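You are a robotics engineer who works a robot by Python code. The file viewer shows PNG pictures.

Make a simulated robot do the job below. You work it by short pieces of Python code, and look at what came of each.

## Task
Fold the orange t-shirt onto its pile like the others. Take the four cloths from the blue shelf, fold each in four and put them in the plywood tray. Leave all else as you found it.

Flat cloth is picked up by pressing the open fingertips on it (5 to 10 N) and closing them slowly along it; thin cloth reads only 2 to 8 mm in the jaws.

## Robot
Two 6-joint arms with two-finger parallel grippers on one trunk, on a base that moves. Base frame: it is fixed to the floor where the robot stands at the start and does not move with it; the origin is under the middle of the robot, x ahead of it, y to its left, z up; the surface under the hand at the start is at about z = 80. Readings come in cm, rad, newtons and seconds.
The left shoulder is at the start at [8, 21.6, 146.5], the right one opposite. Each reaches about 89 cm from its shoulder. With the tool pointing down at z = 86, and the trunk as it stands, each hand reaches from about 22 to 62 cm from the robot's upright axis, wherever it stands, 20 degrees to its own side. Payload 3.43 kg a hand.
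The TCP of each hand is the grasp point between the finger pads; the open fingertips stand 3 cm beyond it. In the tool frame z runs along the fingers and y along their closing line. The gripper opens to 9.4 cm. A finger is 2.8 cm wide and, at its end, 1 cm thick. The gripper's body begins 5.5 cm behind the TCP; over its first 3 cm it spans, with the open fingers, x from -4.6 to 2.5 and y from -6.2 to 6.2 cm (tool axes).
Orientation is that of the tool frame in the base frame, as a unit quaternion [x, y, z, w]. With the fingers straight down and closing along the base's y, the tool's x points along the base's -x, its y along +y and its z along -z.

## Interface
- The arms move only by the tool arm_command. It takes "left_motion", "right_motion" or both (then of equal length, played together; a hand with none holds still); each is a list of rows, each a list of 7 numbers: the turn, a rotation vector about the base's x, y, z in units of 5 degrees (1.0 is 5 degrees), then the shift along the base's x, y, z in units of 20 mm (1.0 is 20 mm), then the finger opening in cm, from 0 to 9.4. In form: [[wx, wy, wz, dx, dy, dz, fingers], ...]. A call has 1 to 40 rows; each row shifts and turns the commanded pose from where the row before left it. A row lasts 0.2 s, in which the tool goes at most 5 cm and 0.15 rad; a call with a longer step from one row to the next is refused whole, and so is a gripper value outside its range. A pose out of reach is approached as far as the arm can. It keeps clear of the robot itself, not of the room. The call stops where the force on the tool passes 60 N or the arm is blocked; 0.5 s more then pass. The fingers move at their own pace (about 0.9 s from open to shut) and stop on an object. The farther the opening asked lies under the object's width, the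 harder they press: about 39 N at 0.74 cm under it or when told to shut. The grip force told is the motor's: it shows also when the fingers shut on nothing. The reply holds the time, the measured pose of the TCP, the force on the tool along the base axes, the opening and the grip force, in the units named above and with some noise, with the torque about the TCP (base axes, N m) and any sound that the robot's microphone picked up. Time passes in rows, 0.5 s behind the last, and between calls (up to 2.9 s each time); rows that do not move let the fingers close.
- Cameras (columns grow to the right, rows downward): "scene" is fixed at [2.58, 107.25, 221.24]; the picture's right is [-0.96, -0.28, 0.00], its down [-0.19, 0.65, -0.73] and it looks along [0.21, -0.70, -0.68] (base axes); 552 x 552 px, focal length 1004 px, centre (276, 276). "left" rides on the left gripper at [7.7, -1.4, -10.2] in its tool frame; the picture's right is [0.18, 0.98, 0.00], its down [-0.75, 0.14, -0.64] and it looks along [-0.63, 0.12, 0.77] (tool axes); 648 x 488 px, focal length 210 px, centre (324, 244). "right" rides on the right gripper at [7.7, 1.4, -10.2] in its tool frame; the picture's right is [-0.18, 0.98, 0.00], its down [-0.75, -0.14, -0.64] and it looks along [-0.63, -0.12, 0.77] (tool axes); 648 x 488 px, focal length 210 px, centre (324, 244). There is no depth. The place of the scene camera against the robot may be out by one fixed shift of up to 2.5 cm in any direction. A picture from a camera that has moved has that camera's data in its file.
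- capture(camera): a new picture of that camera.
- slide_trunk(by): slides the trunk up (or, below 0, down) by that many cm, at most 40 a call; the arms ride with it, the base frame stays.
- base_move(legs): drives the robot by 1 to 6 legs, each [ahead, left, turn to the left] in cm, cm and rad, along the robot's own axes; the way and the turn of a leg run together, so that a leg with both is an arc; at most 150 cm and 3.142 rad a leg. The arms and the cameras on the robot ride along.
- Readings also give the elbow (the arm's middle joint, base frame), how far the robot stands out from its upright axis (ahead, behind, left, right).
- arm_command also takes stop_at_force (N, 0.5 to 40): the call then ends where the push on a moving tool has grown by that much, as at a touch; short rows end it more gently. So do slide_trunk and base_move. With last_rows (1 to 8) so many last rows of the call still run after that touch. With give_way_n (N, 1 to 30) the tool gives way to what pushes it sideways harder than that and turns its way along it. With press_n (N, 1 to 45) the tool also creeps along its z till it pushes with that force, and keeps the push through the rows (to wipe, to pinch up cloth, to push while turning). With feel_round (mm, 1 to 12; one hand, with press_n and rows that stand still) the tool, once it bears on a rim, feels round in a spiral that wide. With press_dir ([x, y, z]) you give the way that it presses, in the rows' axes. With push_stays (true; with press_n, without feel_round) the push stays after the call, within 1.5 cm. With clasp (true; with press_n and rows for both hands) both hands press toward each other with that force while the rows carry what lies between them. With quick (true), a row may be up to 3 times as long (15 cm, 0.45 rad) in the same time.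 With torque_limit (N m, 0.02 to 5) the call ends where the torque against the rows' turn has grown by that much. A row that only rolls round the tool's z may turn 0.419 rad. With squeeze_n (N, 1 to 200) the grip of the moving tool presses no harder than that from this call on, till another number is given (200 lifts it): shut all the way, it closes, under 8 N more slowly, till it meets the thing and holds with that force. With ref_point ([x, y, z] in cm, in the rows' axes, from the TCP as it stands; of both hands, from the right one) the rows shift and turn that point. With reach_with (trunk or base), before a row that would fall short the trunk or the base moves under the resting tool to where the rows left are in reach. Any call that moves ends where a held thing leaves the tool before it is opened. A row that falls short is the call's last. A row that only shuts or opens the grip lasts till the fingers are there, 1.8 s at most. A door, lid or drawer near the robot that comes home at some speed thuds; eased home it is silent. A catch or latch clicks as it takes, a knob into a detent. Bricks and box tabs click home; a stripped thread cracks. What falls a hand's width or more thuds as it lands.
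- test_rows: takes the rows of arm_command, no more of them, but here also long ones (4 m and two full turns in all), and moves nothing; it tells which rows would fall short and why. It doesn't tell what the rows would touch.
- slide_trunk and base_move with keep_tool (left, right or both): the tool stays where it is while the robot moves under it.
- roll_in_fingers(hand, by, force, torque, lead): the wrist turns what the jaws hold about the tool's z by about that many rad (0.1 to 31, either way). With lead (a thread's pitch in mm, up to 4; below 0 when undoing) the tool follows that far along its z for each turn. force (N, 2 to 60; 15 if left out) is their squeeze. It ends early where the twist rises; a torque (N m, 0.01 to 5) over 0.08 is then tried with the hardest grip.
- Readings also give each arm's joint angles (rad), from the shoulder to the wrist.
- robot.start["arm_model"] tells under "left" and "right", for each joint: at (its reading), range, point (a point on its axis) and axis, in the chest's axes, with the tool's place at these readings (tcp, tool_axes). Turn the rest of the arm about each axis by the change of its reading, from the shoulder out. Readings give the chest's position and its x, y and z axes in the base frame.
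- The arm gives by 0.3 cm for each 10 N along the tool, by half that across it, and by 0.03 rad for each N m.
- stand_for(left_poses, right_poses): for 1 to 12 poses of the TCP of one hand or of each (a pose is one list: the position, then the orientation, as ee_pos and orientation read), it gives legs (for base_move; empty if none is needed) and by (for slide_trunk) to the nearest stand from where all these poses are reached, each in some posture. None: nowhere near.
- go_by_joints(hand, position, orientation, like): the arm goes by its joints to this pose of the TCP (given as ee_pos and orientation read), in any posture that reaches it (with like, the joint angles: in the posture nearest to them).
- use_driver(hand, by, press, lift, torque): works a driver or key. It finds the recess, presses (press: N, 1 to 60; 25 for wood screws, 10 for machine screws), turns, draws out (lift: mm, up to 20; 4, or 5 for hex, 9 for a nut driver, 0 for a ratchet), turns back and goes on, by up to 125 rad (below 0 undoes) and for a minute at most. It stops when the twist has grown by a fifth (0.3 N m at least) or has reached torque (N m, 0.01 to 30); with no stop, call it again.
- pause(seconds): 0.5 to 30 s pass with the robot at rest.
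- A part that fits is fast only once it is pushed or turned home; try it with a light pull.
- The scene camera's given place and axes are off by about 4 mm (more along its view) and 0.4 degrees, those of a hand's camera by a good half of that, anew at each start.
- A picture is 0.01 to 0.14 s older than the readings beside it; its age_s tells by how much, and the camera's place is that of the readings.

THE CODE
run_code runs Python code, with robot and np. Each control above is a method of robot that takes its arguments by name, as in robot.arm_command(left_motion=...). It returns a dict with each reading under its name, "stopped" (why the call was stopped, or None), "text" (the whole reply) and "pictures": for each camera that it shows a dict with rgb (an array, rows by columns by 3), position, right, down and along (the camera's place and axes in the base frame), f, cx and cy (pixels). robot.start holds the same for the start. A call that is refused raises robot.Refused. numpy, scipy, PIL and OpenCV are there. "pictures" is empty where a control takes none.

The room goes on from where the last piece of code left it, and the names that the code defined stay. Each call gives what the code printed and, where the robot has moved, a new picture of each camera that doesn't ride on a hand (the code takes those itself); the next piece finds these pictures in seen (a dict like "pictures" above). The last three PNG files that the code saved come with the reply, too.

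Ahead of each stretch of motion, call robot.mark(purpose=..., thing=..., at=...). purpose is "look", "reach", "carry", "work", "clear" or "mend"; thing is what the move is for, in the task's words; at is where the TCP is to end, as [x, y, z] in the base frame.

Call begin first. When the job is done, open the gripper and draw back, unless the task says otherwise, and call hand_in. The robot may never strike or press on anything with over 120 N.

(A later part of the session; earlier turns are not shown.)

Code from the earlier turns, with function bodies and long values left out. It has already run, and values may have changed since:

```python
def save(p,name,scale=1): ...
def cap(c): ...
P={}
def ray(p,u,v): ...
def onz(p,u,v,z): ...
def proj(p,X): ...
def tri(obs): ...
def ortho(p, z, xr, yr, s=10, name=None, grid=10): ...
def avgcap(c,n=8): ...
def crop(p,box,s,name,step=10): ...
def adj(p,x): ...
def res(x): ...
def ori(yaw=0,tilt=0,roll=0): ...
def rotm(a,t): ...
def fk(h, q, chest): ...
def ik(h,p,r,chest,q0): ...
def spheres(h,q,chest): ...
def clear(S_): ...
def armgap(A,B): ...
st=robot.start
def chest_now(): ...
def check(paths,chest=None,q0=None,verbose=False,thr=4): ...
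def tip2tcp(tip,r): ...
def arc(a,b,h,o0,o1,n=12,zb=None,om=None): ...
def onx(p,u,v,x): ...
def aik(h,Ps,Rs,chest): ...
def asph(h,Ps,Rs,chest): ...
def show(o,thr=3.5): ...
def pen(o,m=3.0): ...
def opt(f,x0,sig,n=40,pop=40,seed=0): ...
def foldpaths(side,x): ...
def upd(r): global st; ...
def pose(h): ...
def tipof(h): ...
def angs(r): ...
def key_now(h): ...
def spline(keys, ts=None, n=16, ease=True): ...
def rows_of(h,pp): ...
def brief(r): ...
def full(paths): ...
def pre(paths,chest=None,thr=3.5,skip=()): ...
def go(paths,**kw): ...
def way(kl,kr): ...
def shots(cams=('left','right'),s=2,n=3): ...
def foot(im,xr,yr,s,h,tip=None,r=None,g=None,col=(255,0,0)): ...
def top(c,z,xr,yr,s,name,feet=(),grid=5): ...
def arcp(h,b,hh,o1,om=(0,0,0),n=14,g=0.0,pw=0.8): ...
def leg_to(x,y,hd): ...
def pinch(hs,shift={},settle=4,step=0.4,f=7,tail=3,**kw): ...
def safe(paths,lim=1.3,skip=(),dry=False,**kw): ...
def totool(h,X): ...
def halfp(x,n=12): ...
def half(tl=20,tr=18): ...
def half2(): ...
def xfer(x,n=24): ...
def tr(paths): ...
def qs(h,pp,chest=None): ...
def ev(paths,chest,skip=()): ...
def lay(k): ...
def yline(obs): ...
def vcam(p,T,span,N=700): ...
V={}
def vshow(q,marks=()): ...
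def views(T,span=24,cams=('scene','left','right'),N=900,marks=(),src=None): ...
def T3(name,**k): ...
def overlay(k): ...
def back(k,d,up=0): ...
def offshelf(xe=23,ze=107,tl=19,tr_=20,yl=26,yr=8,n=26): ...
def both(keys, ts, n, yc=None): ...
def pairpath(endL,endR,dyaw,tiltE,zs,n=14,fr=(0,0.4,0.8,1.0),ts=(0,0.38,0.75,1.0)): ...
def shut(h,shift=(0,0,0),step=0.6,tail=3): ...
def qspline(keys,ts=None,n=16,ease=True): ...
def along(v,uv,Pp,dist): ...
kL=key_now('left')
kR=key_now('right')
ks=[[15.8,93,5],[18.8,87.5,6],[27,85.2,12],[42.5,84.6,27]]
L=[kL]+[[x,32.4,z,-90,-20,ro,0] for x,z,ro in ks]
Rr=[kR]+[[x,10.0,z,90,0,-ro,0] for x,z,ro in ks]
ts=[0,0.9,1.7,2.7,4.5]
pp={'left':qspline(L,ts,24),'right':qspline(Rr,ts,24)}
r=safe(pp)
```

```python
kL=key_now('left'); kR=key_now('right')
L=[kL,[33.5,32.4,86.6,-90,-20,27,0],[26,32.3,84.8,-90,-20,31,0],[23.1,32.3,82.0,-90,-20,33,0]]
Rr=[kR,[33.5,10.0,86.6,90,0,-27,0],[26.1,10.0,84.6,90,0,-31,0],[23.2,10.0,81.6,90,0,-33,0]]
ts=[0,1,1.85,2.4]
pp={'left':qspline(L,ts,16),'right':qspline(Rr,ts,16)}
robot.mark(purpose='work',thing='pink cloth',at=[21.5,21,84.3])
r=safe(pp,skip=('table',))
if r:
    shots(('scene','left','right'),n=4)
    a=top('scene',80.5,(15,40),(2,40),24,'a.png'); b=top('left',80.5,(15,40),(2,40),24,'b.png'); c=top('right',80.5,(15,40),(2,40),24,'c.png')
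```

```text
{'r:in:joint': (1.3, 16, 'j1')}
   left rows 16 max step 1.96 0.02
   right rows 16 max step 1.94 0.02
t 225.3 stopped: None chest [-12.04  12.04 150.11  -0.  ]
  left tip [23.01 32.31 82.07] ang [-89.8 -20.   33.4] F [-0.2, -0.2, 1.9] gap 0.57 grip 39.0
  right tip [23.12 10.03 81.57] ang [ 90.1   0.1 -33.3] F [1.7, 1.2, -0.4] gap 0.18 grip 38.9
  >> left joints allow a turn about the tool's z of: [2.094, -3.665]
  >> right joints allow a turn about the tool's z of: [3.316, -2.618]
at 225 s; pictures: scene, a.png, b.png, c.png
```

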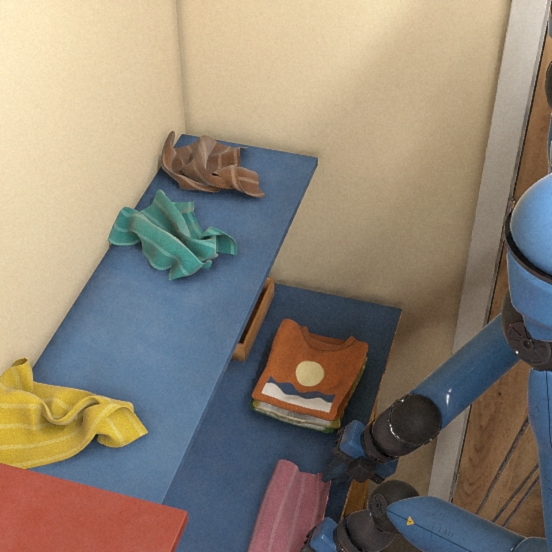

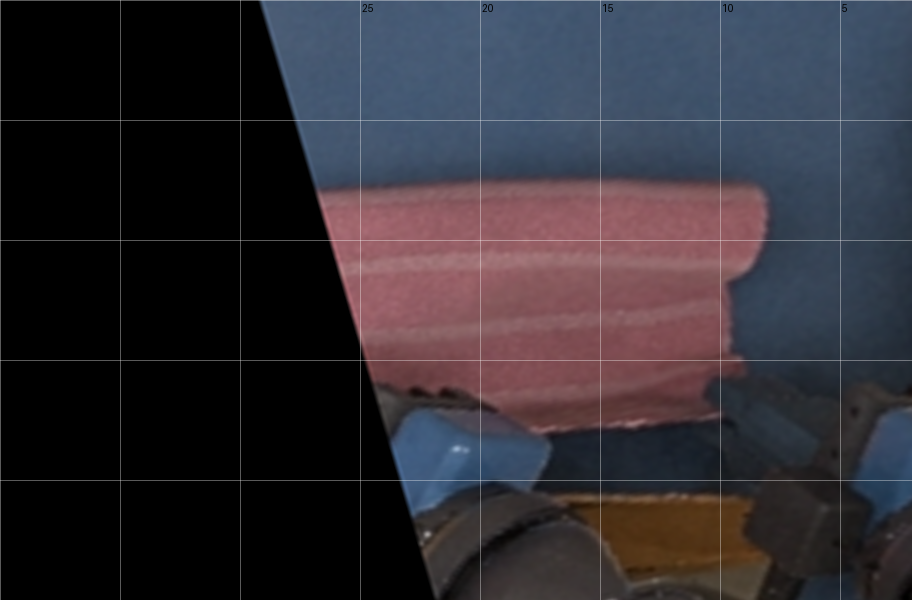

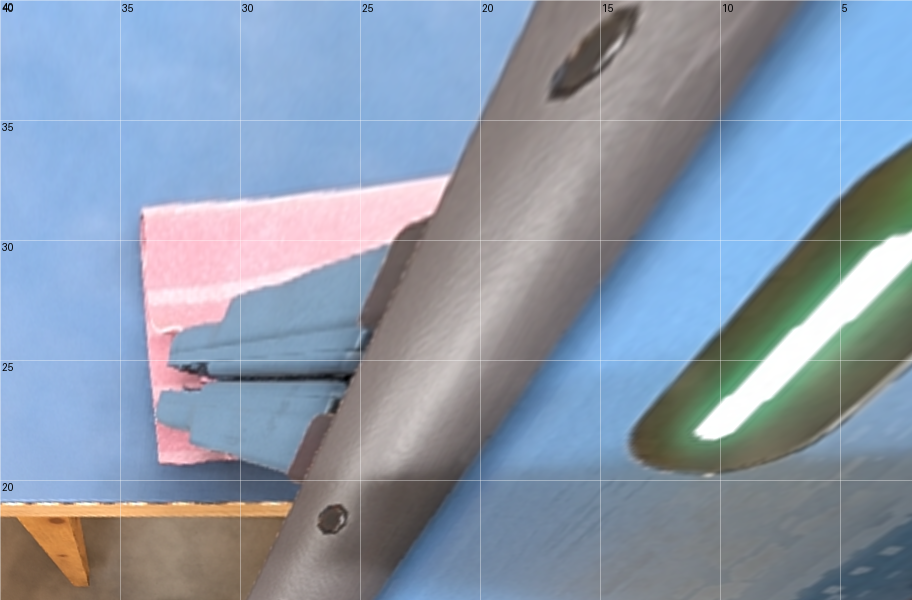

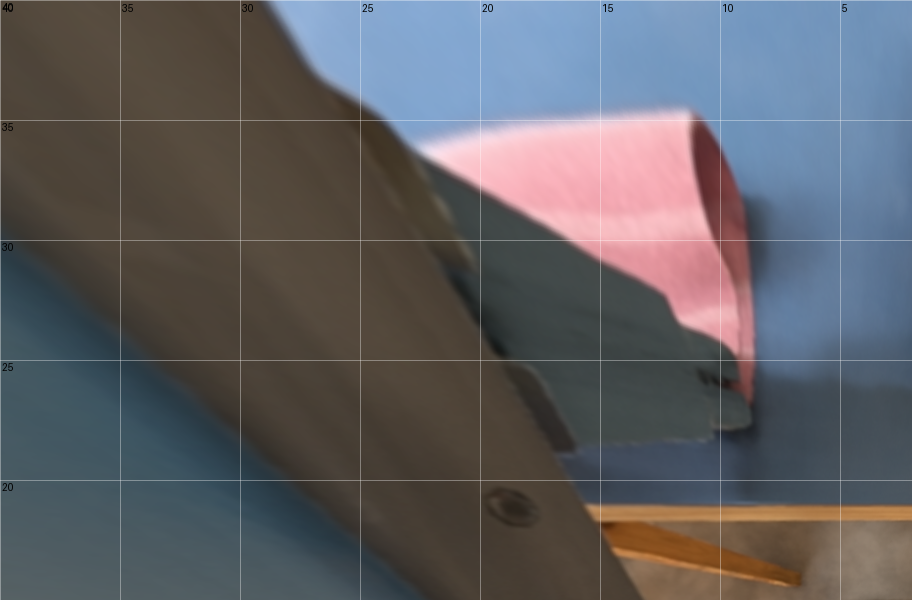

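```python
kL=key_now('left'); kR=key_now('right')
L=[kL,[22.9,32.3,82.3,-90,-20,33,1.8],[21.2,32.8,84.6,-90,-18,32,2.4],[21,35.5,89.5,-72,-4,24,3],[22,38,94,-45,8,12,3.4],[23,38.5,96,-35,12,8,3.4]]
Rr=[kR,[23.0,10.0,81.8,90,0,-33,1.6],[21.6,9.8,84.0,90,0,-32,2.4],[22.5,12.5,87.8,62,3,-19,4],[25.5,18.5,88,18,3,-4,6],[26.8,21.0,86.5,1,1,0,6.4]]
ts=[0,3,6.5,11.5,18,22]
pp={'left':qspline(L,ts,22,ease=False),'right':qspline(Rr,ts,22,ease=False)}
robot.mark(purpose='clear',thing='pink cloth',at=[26.8,21,89.5])
r=safe(pp,skip=('table',))
if r:
    shots(('scene','left','right'),n=4)
    a=top('scene',80.5,(15,40),(2,40),24,'a.png',feet=['right']); b=top('left',80.5,(15,40),(2,40),24,'b.png',feet=['right']); c=top('right',80.5,(15,40),(2,40),24,'c.png',feet=['right'])
```

```text
{'l:trunk': (2.4, 20, 'upper'), 'r:in:joint': (0.6, 6, 'j1')}
   left rows 22 max step 1.34 0.112
   right rows 22 max step 1.28 0.139
t 230.2 stopped: None chest [-12.    12.06 150.11  -0.  ]
  left tip [23.07 38.59 96.03] ang [-35.3  12.    7.9] F [-1.5, 0.3, -1.4] gap 3.51 grip 0.1
  right tip [26.84 21.   86.47] ang [ 0.9  1.1 -0.2] F [-0.8, -0.5, -1.1] gap 6.27 grip 0.1
  >> left joints allow a turn about the tool's z of: [2.094, -3.84]
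  >> right joints allow a turn about the tool's z of: [2.094, -3.665]
at 230 s; pictures: scene, a.png, b.png, c.png
```

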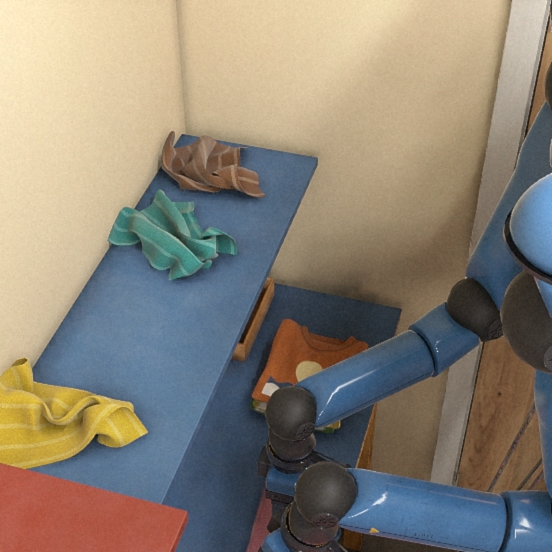

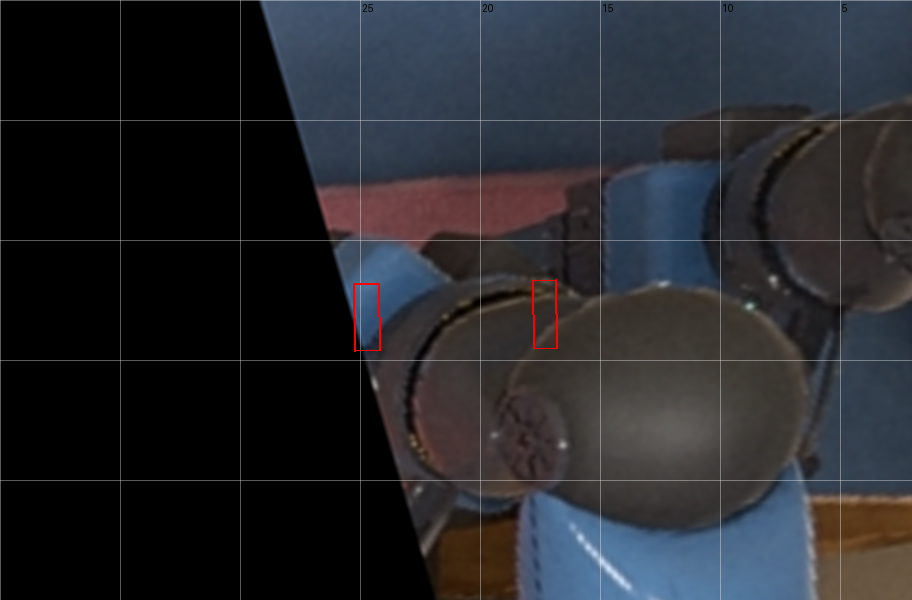

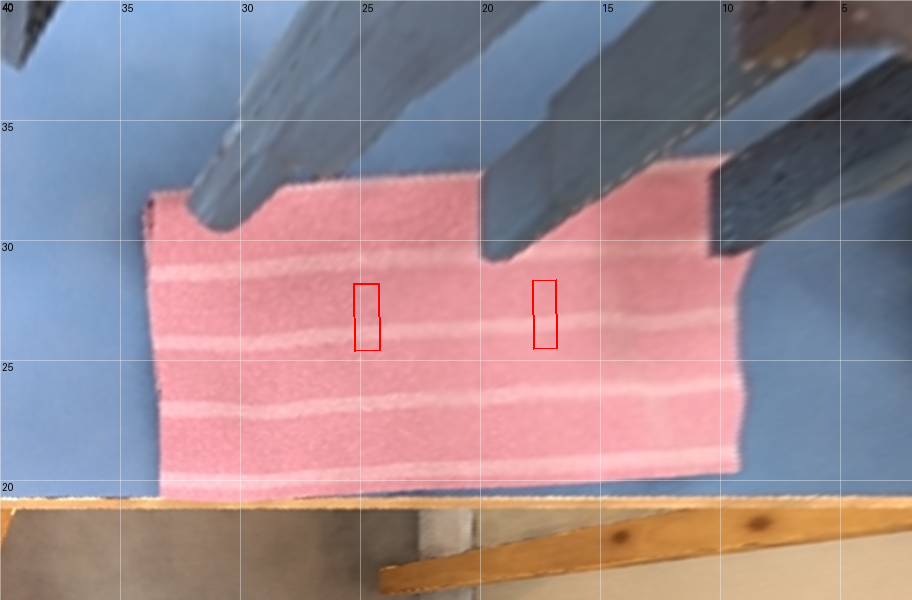

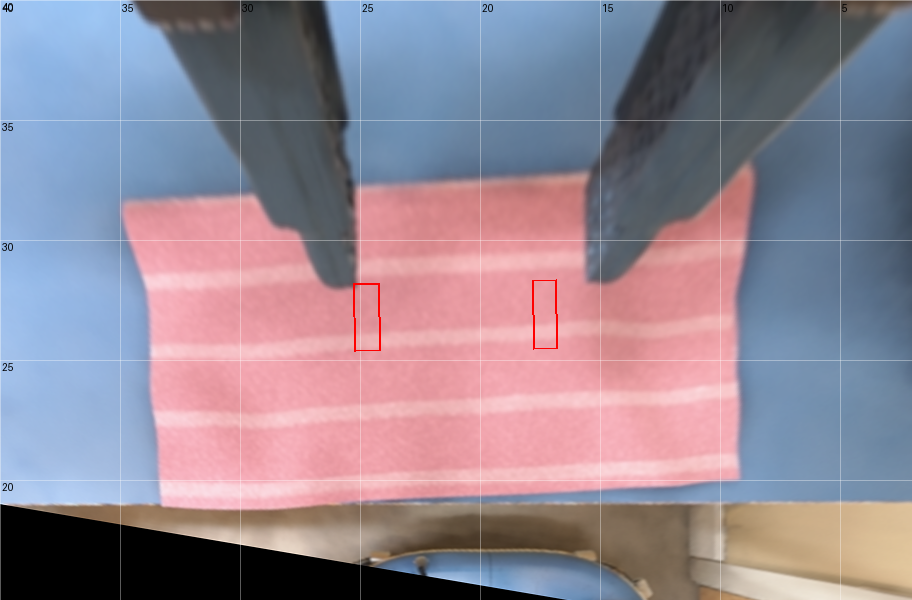

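```python
kR=key_now('right')
robot.mark(purpose='reach',thing='pink cloth',at=[26.5,21.25,83.4])
r=safe({'right':spline([kR,[26.2,21.25,82.3,2.5,0,0,6.3],[26.5,21.25,80.55,2.5,0,0,6.3]],[0,2,3],6)},skip=('table',))
r=pinch(['right'],settle=4,step=0.5,f=8,press_dir=[0,0,-1])
shots(('left','right')); views([26.5,21,81],span=32,cams=('left','right'))
```

```text
{'l:trunk': (2.5, 0, 'upper')}
   right rows 6 max step 1.31 0.012
t 231.9 stopped: None chest [-12.02  12.03 150.11  -0.  ]
  left tip [23.03 38.55 96.  ] ang [-35.4  11.9   7.9] F [-1.5, 0.3, -1.4] gap 3.51 grip 0.2
  right tip [26.47 21.19 80.5 ] ang [ 2.6 -0.1  0.1] F [0.8, 0.6, -0.3] gap 6.27 grip 0.0
  >> right joints allow a turn about the tool's z of: [2.269, -3.665]
t 236.2 stopped: None chest [-12.1   12.03 150.11  -0.  ]
  left tip [22.98 38.55 96.01] ang [-35.4  12.    7.9] F [-1.0, 0.7, -1.2] gap 3.51 grip 0.1
  right tip [26.51 21.3  80.19] ang [ 2.8 -0.2  0.3] F [-0.4, -1.3, 8.3] gap 0.96 grip 37.4
  >> right joints allow a turn about the tool's z of: [2.269, -3.665]
at 236 s; pictures: scene, right.png, a.png, b.png
```

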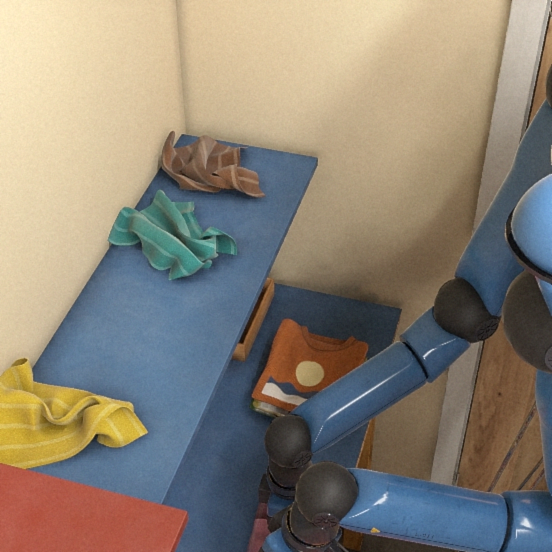

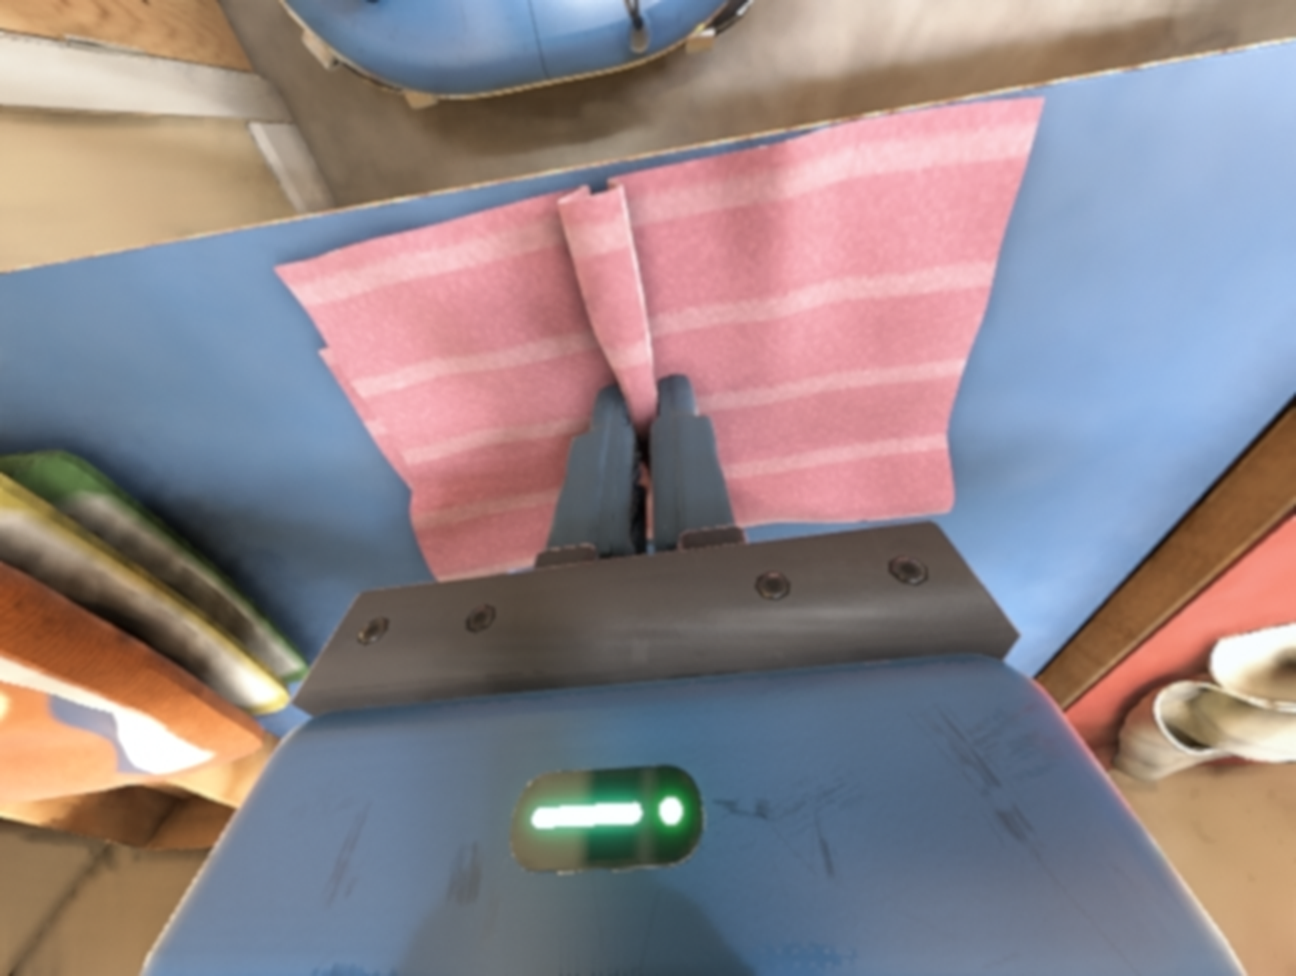

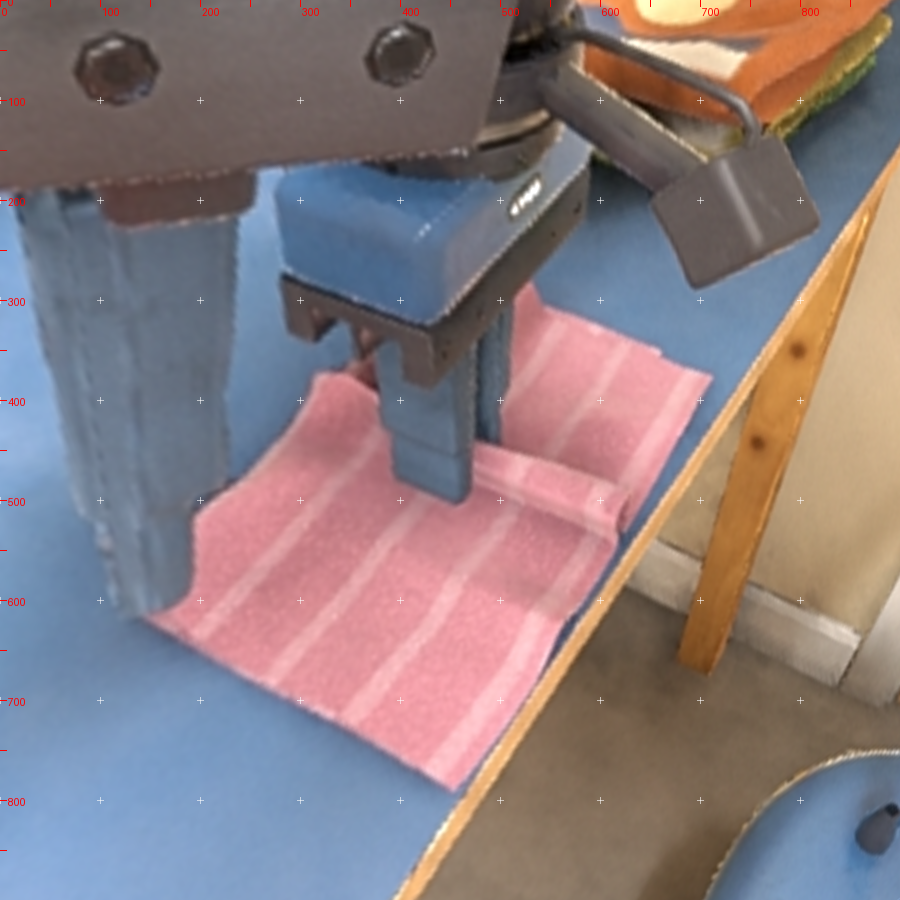

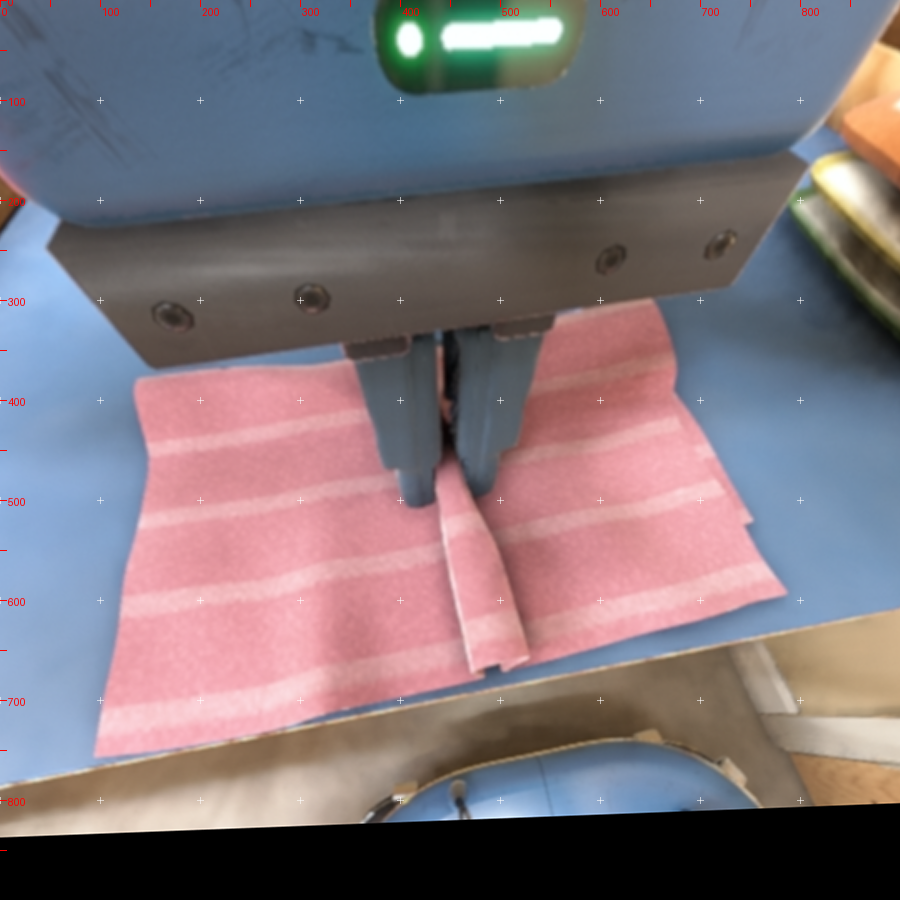

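```python
kR=key_now('right')
robot.mark(purpose='work',thing='pink cloth',at=[26,18,99])
r=safe({'right':spline([kR,[26.5,21.1,87,2.5,0,0,0],[26.6,18.5,96.5,2.5,4,0,0]],[0,1,2.2],11)},skip=('table',))
if r: shots(('scene','left','right'),n=4); views([26.5,18.5,92],span=26)
```

```text
{'l:trunk': (2.5, 0, 'upper')}
   right rows 11 max step 2.0 0.015
t 239.1 stopped: None chest [-12.02  12.06 150.11  -0.  ]
  left tip [23.04 38.57 96.  ] ang [-35.4  12.    7.9] F [-0.9, 0.6, -1.0] gap 3.51 grip 0.1
  right tip [26.59 18.42 96.11] ang [ 2.2  3.9 -0.2] F [0.5, 0.6, -1.3] gap 0.93 grip 36.7
  >> right joints allow a turn about the tool's z of: [2.269, -3.665]
at 240 s; pictures: scene, a.png, b.png, c.png
```

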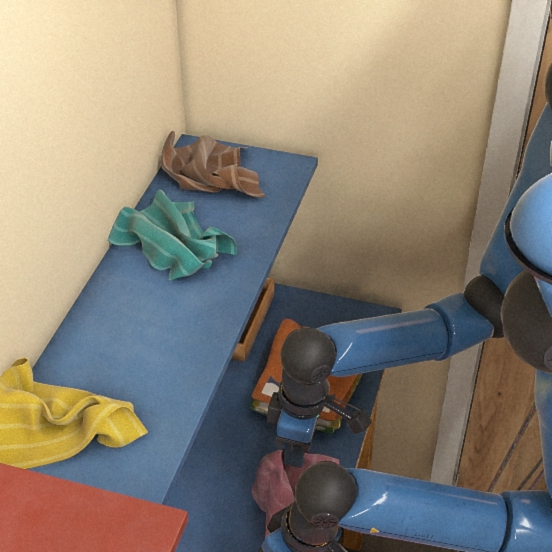

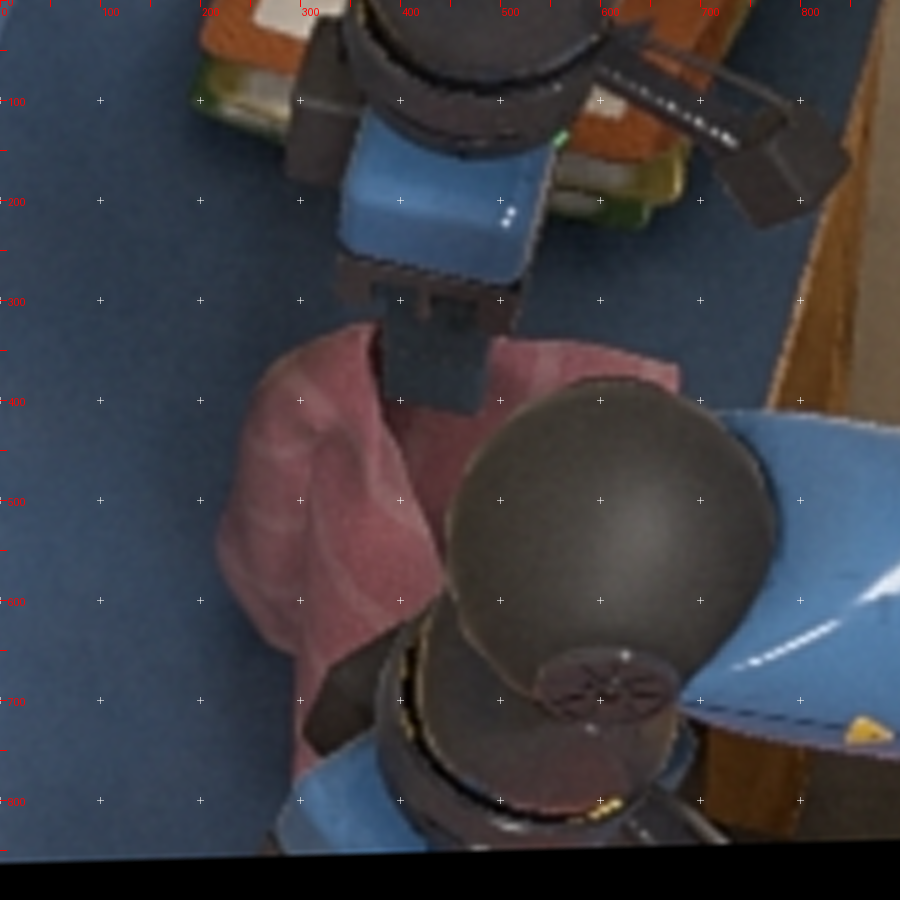

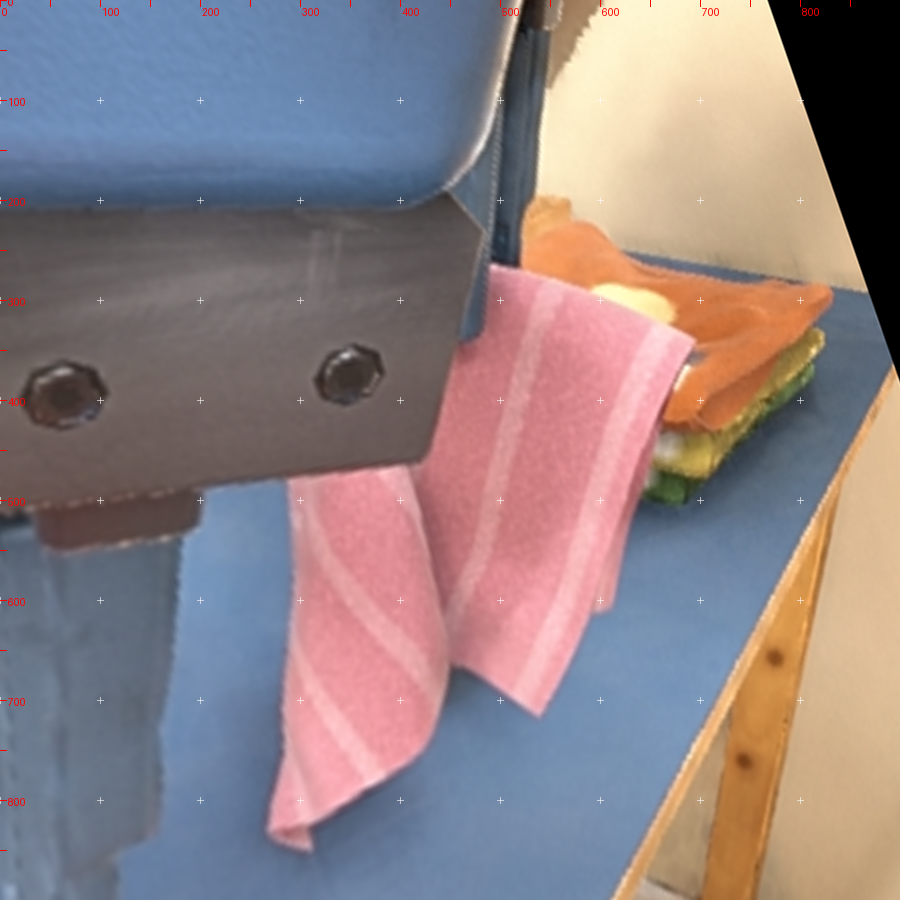

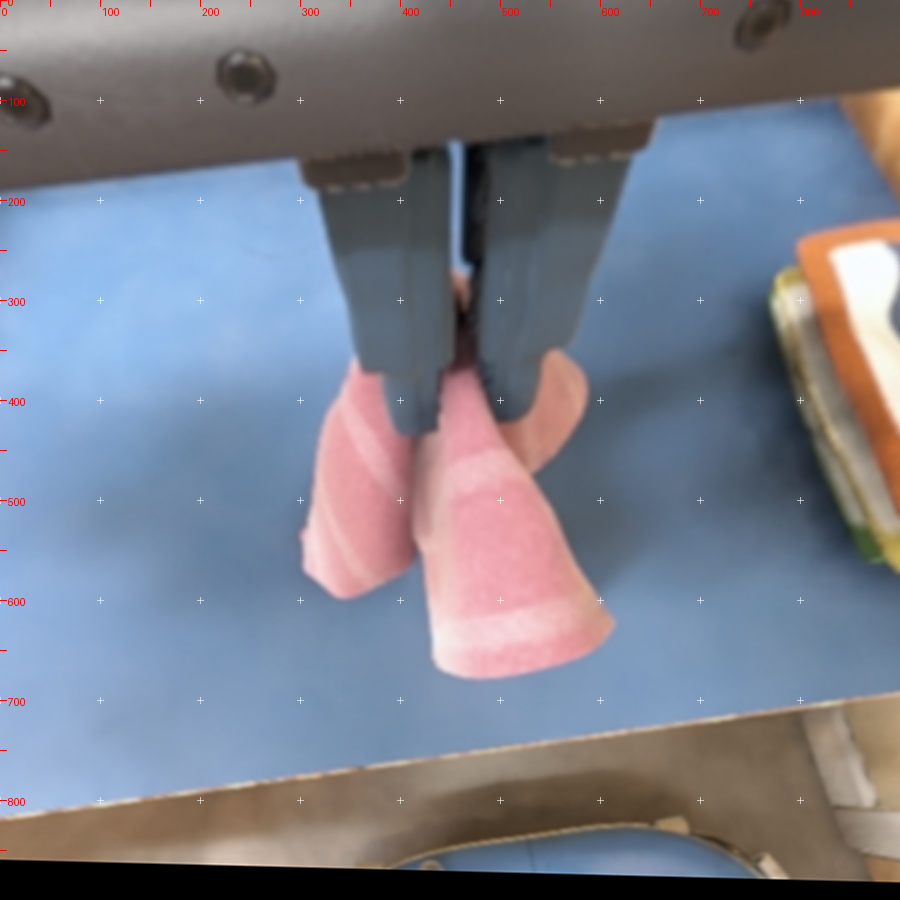

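```python
kR=key_now('right'); kL=key_now('left')
for yw,sg in ((-90,1),(90,-1)):
    R1=[kR,[29,14,97,yw*0.5,22,sg*20,0],[33,8,97.5,yw,0,sg*62,0]]
    R2=[R1[-1],[36,-8,98.5,yw,0,sg*60,0],[43,-21,96,yw,0,sg*58,0],[51,-21.5,91.5,yw,0,sg*58,0],[53.5,-21.5,88,yw,0,sg*52,0],[51.5,-21.5,85,yw,0,sg*38,0],[49.8,-21.5,82.8,yw,0,sg*26,0]]
    print(yw); pre({'right':qspline(R1,None,20)}); pre({'right':qspline(R2,[0,2,4,5.2,6,6.8,7.6],32)},skip=())
```

```text
-90
{'l:trunk': (2.5, 0, 'upper'), 'r:in:joint': (3.3, 11, 'j1')}
   right rows 20 max step 0.8 0.121
{'r:shelf': (2.0, 32, 'fore'), 'r:pile': (2.7, 32, 'body'), 'r:trunk': (3.2, 12, 'upper'), 'l:trunk': (2.5, 0, 'upper')}
   right rows 32 max step 2.7 0.079
90
{'l:trunk': (2.5, 0, 'upper'), 'r:in:joint': (3.1, 16, 'j1')}
   right rows 20 max step 0.76 0.121
{'r:shelf': (2.0, 32, 'fore'), 'r:side': (2.8, 26, 'cam'), 'r:pile': (2.7, 32, 'body'), 'r:trunk': (3.2, 12, 'upper'), 'l:trunk': (2.5, 0, 'upper')}
   right rows 32 max step 2.7 0.079
at 240 s; pictures: none, as the robot has not moved
```

```python
R1=[kR,[29,15,96.8,-45,22,20,0],[33,11,97,-90,0,64,0]]
robot.mark(purpose='carry',thing='pink cloth',at=[30.3,11,98.3])
r=safe({'right':qspline(R1,None,19)})
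if r: shots(('scene','left','right'),n=4); views([35,11,93],span=26)
```

```text
{'r:joint': (1.7, 19, 'j7'), 'l:trunk': (2.5, 0, 'upper'), 'r:in:joint': (1.8, 19, 'j1')}
   right rows 19 max step 0.63 0.129
t 245.3 stopped: None chest [-12.03  12.04 150.11  -0.  ]
  left tip [23.03 38.56 96.  ] ang [-35.4  12.    7.9] F [-0.8, 0.6, -1.0] gap 3.51 grip 0.0
  right tip [33.02 10.96 96.95] ang [-90.2   0.3  63.9] F [1.6, -1.2, -1.3] gap 0.27 grip 10.3
  >> right joints allow a turn about the tool's z of: [0.0, -5.934]
at 246 s; pictures: scene, a.png, b.png, c.png
```

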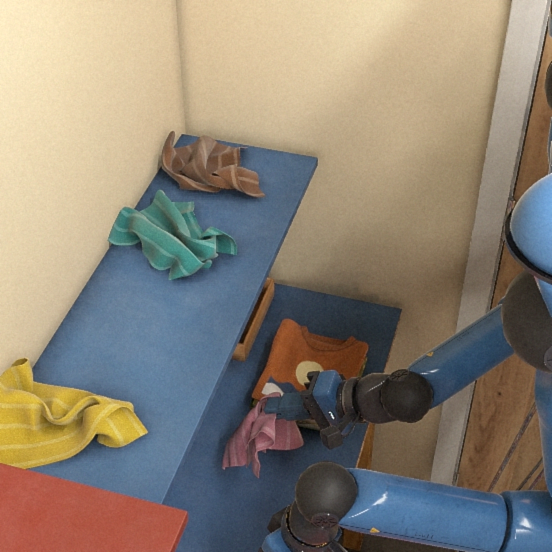

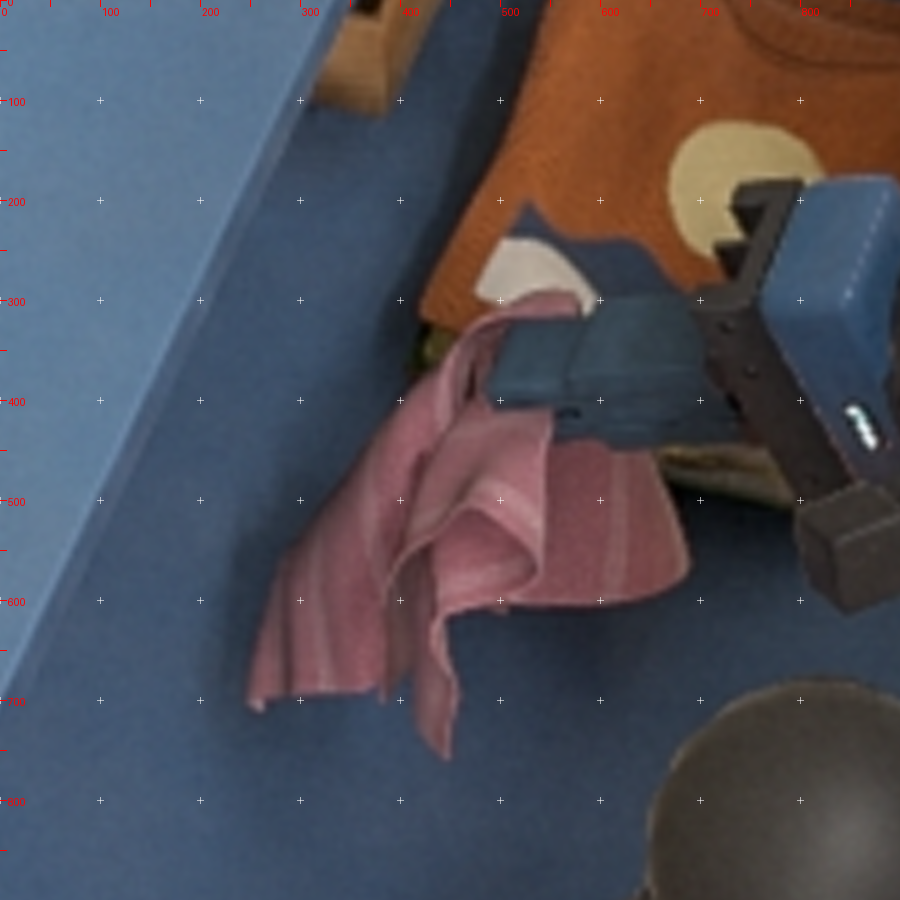

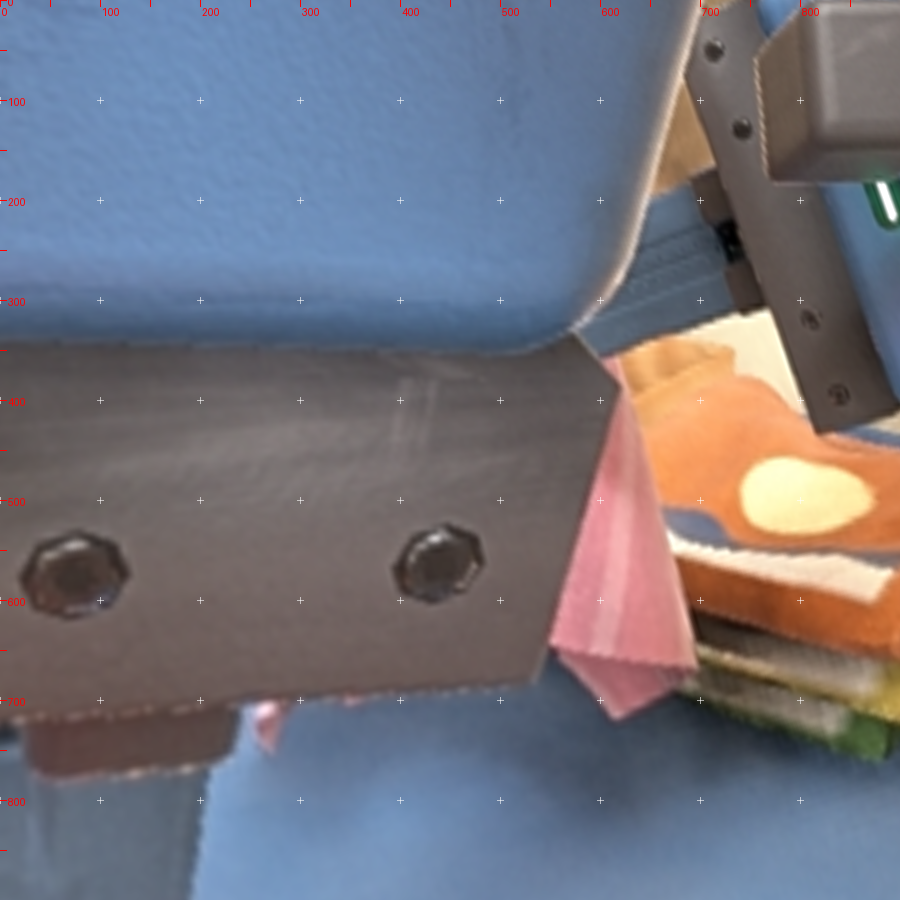

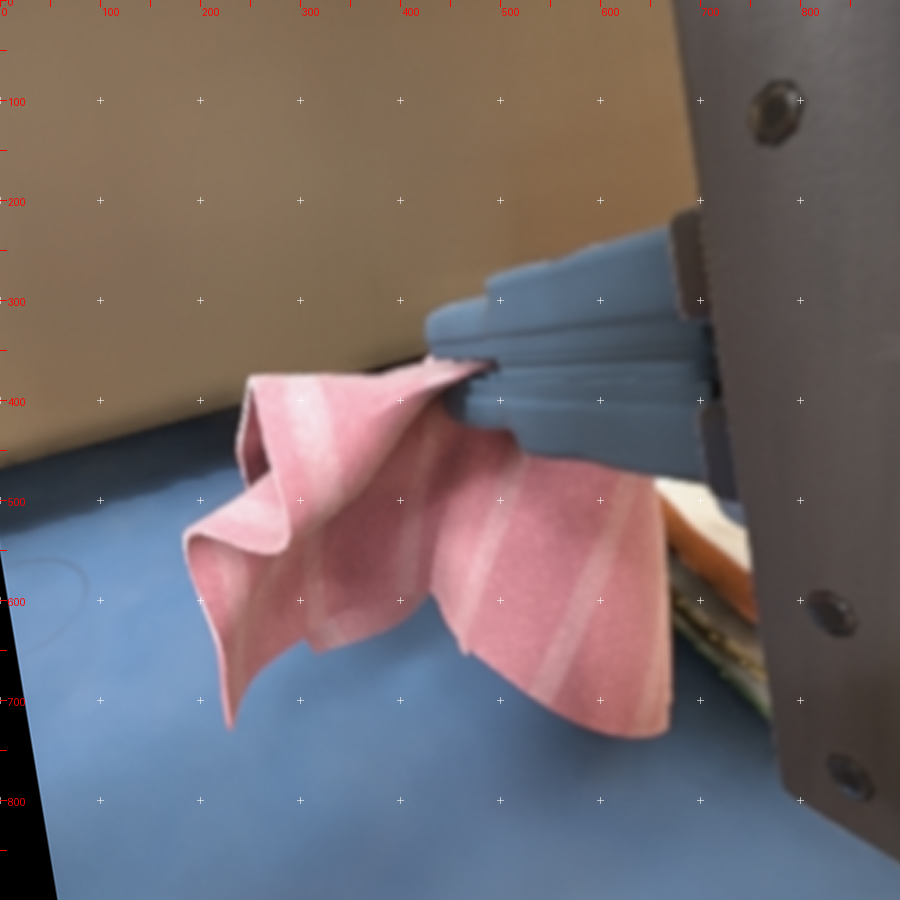

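```python
T3('c1',s=(445,758),r=(230,728),l=(272,752))
T3('c1 sr',s=(445,758),r=(230,728))
T3('c2',s=(260,712),r=(310,650)); T3('c3',s=(383,700),r=(310,650)); T3('c3b',s=(383,700),r=(465,653)); T3('c4',s=(505,612),r=(465,653))
T3('hem1',s=(435,622),r=(185,540)); T3('hem2',s=(535,580),r=(288,550)); T3('hem3',s=(480,495),r=(250,378))
T3('cone',s=(690,570),r=(665,730),l=(695,665))
print(st['right_finger_gap'],st['right_grip_force'])
shots(('scene','left','right'),n=8); views([36,13,90],span=15)
```

```text
c1 [33.3  19.05 88.1 ] [[-25.9, 21.5], [-10.6, -4.9], [46.1, -14.5]]
c1 sr [32.54 18.78 88.95] [[2.1, 3.5], [1.0, -5.1]]
c2 [39.53 14.8  82.25] [[7.8, 19.2], [4.2, -15.5]]
c3 [35.43 15.88 86.79] [[1.3, 3.3], [0.9, -3.3]]
c3b [38.2   8.53 77.34] [[-5.3, -19.8], [-4.2, 13.3]]
c4 [33.07 11.52 86.48] [[1.4, 4.7], [1.3, -4.5]]
hem1 [32.99 18.42 94.77] [[0.7, 2.9], [1.8, -3.9]]
hem2 [30.57 16.91 95.79] [[0.6, 3.0], [2.1, -4.5]]
hem3 [32.32 16.56 98.39] [[-0.3, 5.1], [4.7, -6.5]]
cone [28.03  8.35 86.9 ] [[10.1, -0.7], [-11.5, -10.8], [2.5, 4.2]]
0.27 10.3
at 246 s; pictures: a.png, b.png, c.png
```

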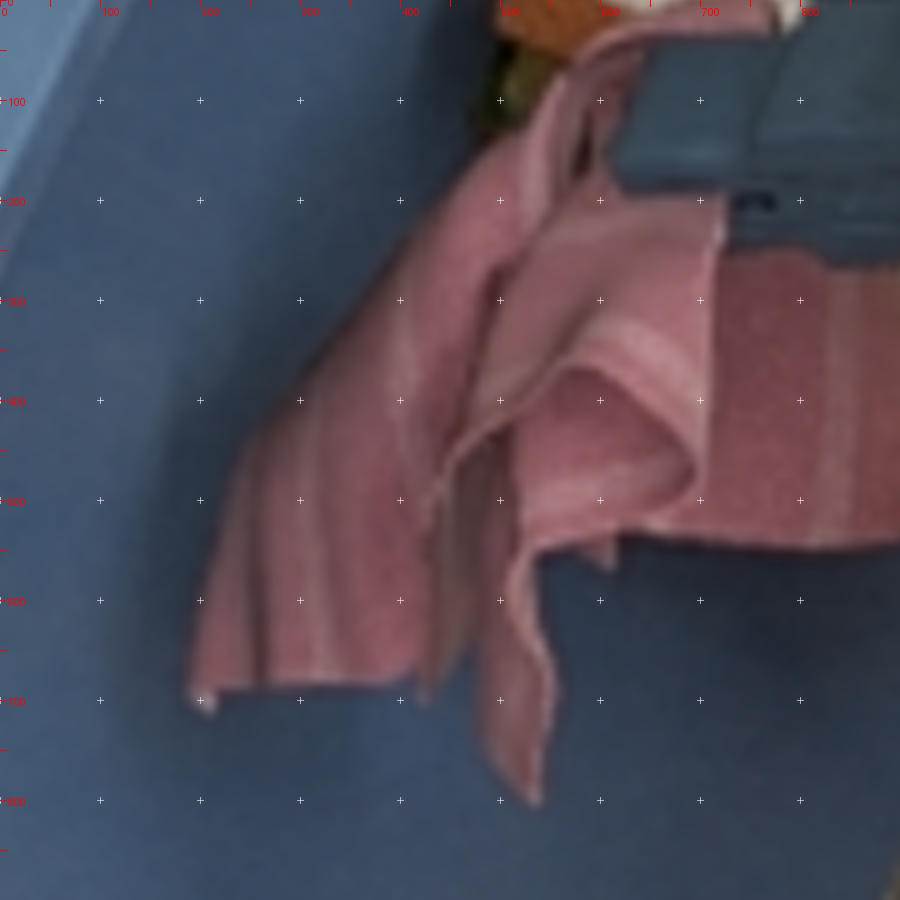

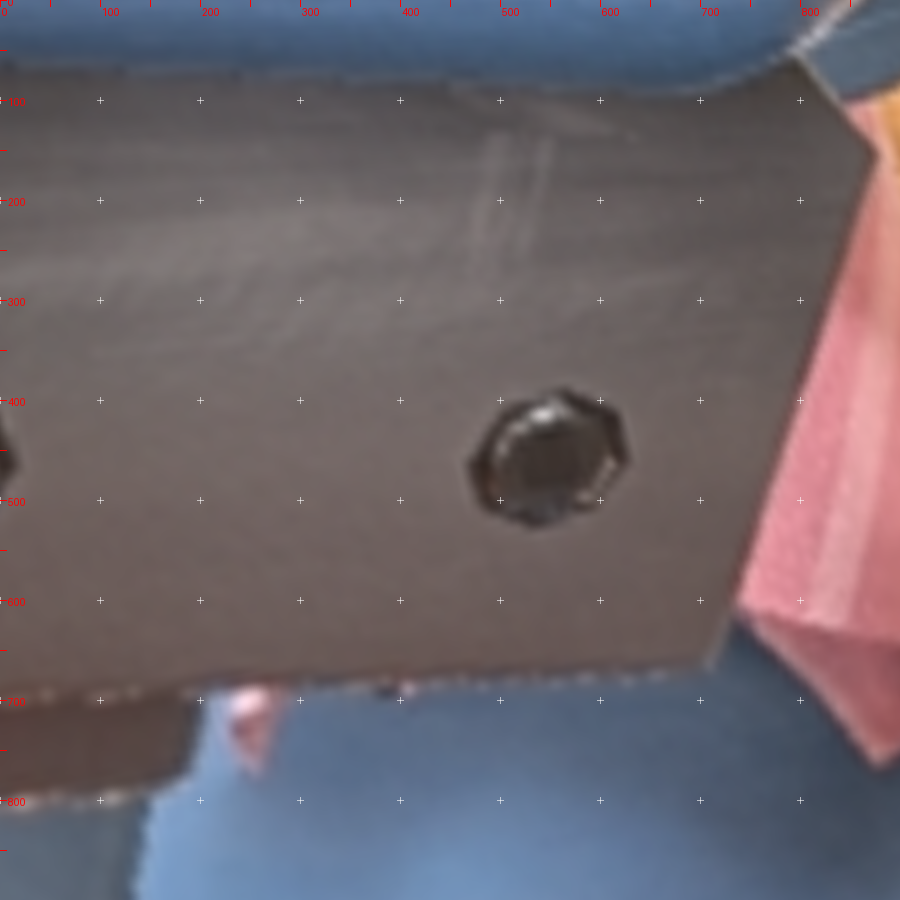

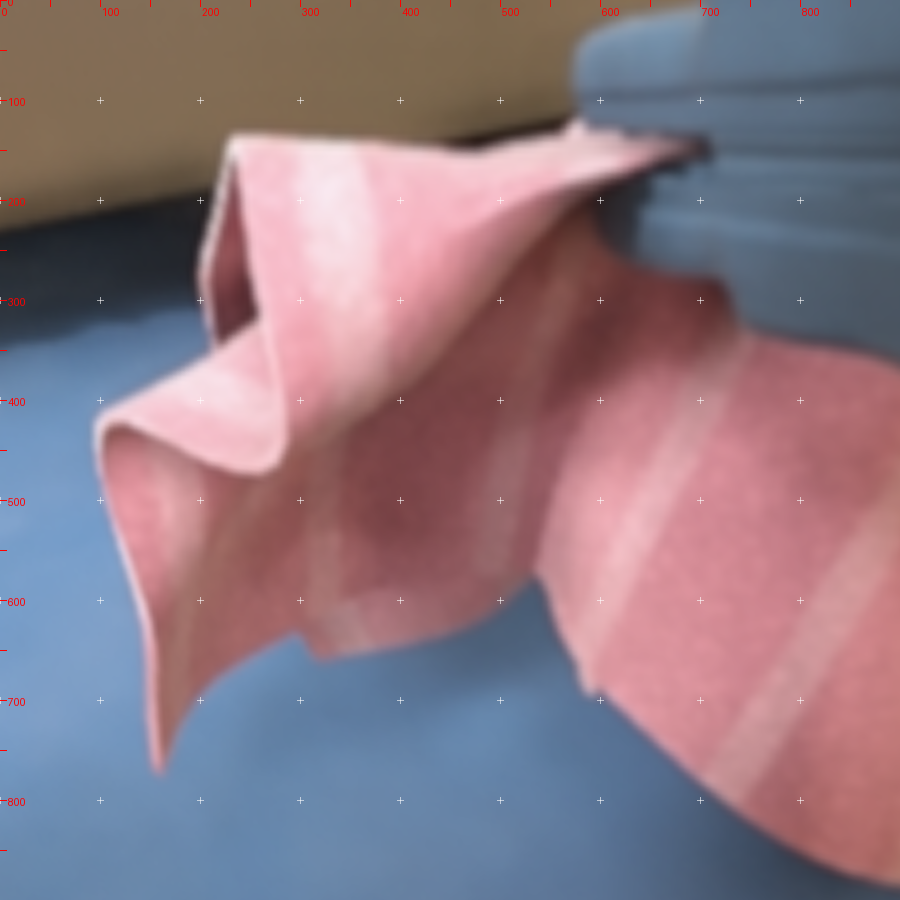

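```python
def curve(v1,pts1,v2,pts2,n=6):
    # match points of polyline 1 to the polyline 2 by least triangulation error
    def dense(p,m):
        p=np.array(p,float); d=np.r_[0,np.cumsum(np.linalg.norm(np.diff(p,axis=0),axis=1))]; t=np.linspace(0,d[-1],m)
        return np.c_[np.interp(t,d,p[:,0]),np.interp(t,d,p[:,1])]
    D2=dense(pts2,80)
    for a in dense(pts1,n):
        res=[tri([(v1,*a),(v2,*b)]) for b in D2]; e=[sum(np.linalg.norm(x) for x in r_[1]) for r_ in res]; i=int(np.argmin(e))
        print('  ',a.round(),D2[i].round(),res[i][0].round(2),round(e[i],1))
c1=T3('c1',s=(536,803),r=(158,775))
print('hem'); curve(V['s'],[(536,803),(553,700),(520,590)],V['r'],[(158,775),(150,620),(98,440)],5)
print('side'); curve(V['s'],[(536,803),(487,735),(473,660)],V['r'],[(158,775),(185,715),(215,680),(300,635),(400,600)],5)
```

```text
c1 [32.46 18.8  88.99] [[3.6, 5.9], [2.1, -8.2]]
hem
   [536. 803.] [157. 758.] [32.52 18.8  89.13] 0.2
   [545. 749.] [154. 701.] [32.43 18.65 90.47] 0.0
   [551. 695.] [151. 636.] [32.38 18.49 91.78] 1.5
   [536. 642.] [130. 552.] [32.66 18.47 93.03] 0.5
   [520. 590.] [104. 461.] [32.93 18.49 94.33] 1.2
side
   [536. 803.] [165. 761.] [32.54 18.71 88.99] 1.2
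   [513. 771.] [184. 717.] [33.09 18.29 89.09] 1.8
   [489. 738.] [218. 678.] [33.71 17.66 88.91] 0.7
   [480. 699.] [271. 651.] [34.18 16.75 88.6 ] 0.9
   [473. 660.] [325. 626.] [34.65 15.74 88.2 ] 0.9
at 246 s; pictures: none, as the robot has not moved
```

```python
kL=key_now('left')
az=np.radians(-48); d=np.array([np.cos(az),np.sin(az),0])
for tilt in (65,60,55):
    tg=[*(np.array([32.45,18.75,89.05])+1.8*d+[0,0,0.3]),-48,tilt,0,3.0]
    pp={'left':qspline([kL,back(tg,5.0),tg],[0,3,4.2],15)}
    print(tilt); safe(pp,dry=True)
```

```text
65
{'r:joint': (1.8, 0, 'j7'), 'l:trunk': (-0.3, 5, 'upper'), 'r:in:joint': (1.8, 0, 'j1')}
   left rows 15 max step 2.17 0.14
left hand would fall short: row 5, 6 (row 5: the arm would meet the robot's body; short by 1.7 cm and 0.122 rad; another posture of the arm reaches the last pose; with reach_with the robot looks for a place from which the rows are in reach)
NOT RUN {'l:trunk': (np.float64(-0.33252882067772305), np.int64(5), 'upper'), 'test': 1}
60
{'r:joint': (1.8, 0, 'j7'), 'l:trunk': (0.4, 5, 'upper'), 'r:in:joint': (1.8, 0, 'j1')}
   left rows 15 max step 2.18 0.128
ok (dry)
55
{'r:joint': (1.8, 0, 'j7'), 'arms': (3.2, 12, 'body/cam'), 'l:trunk': (1.2, 4, 'upper'), 'r:in:joint': (1.8, 0, 'j1')}
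   left rows 15 max step 2.2 0.116
ok (dry)
at 246 s; pictures: scene
```

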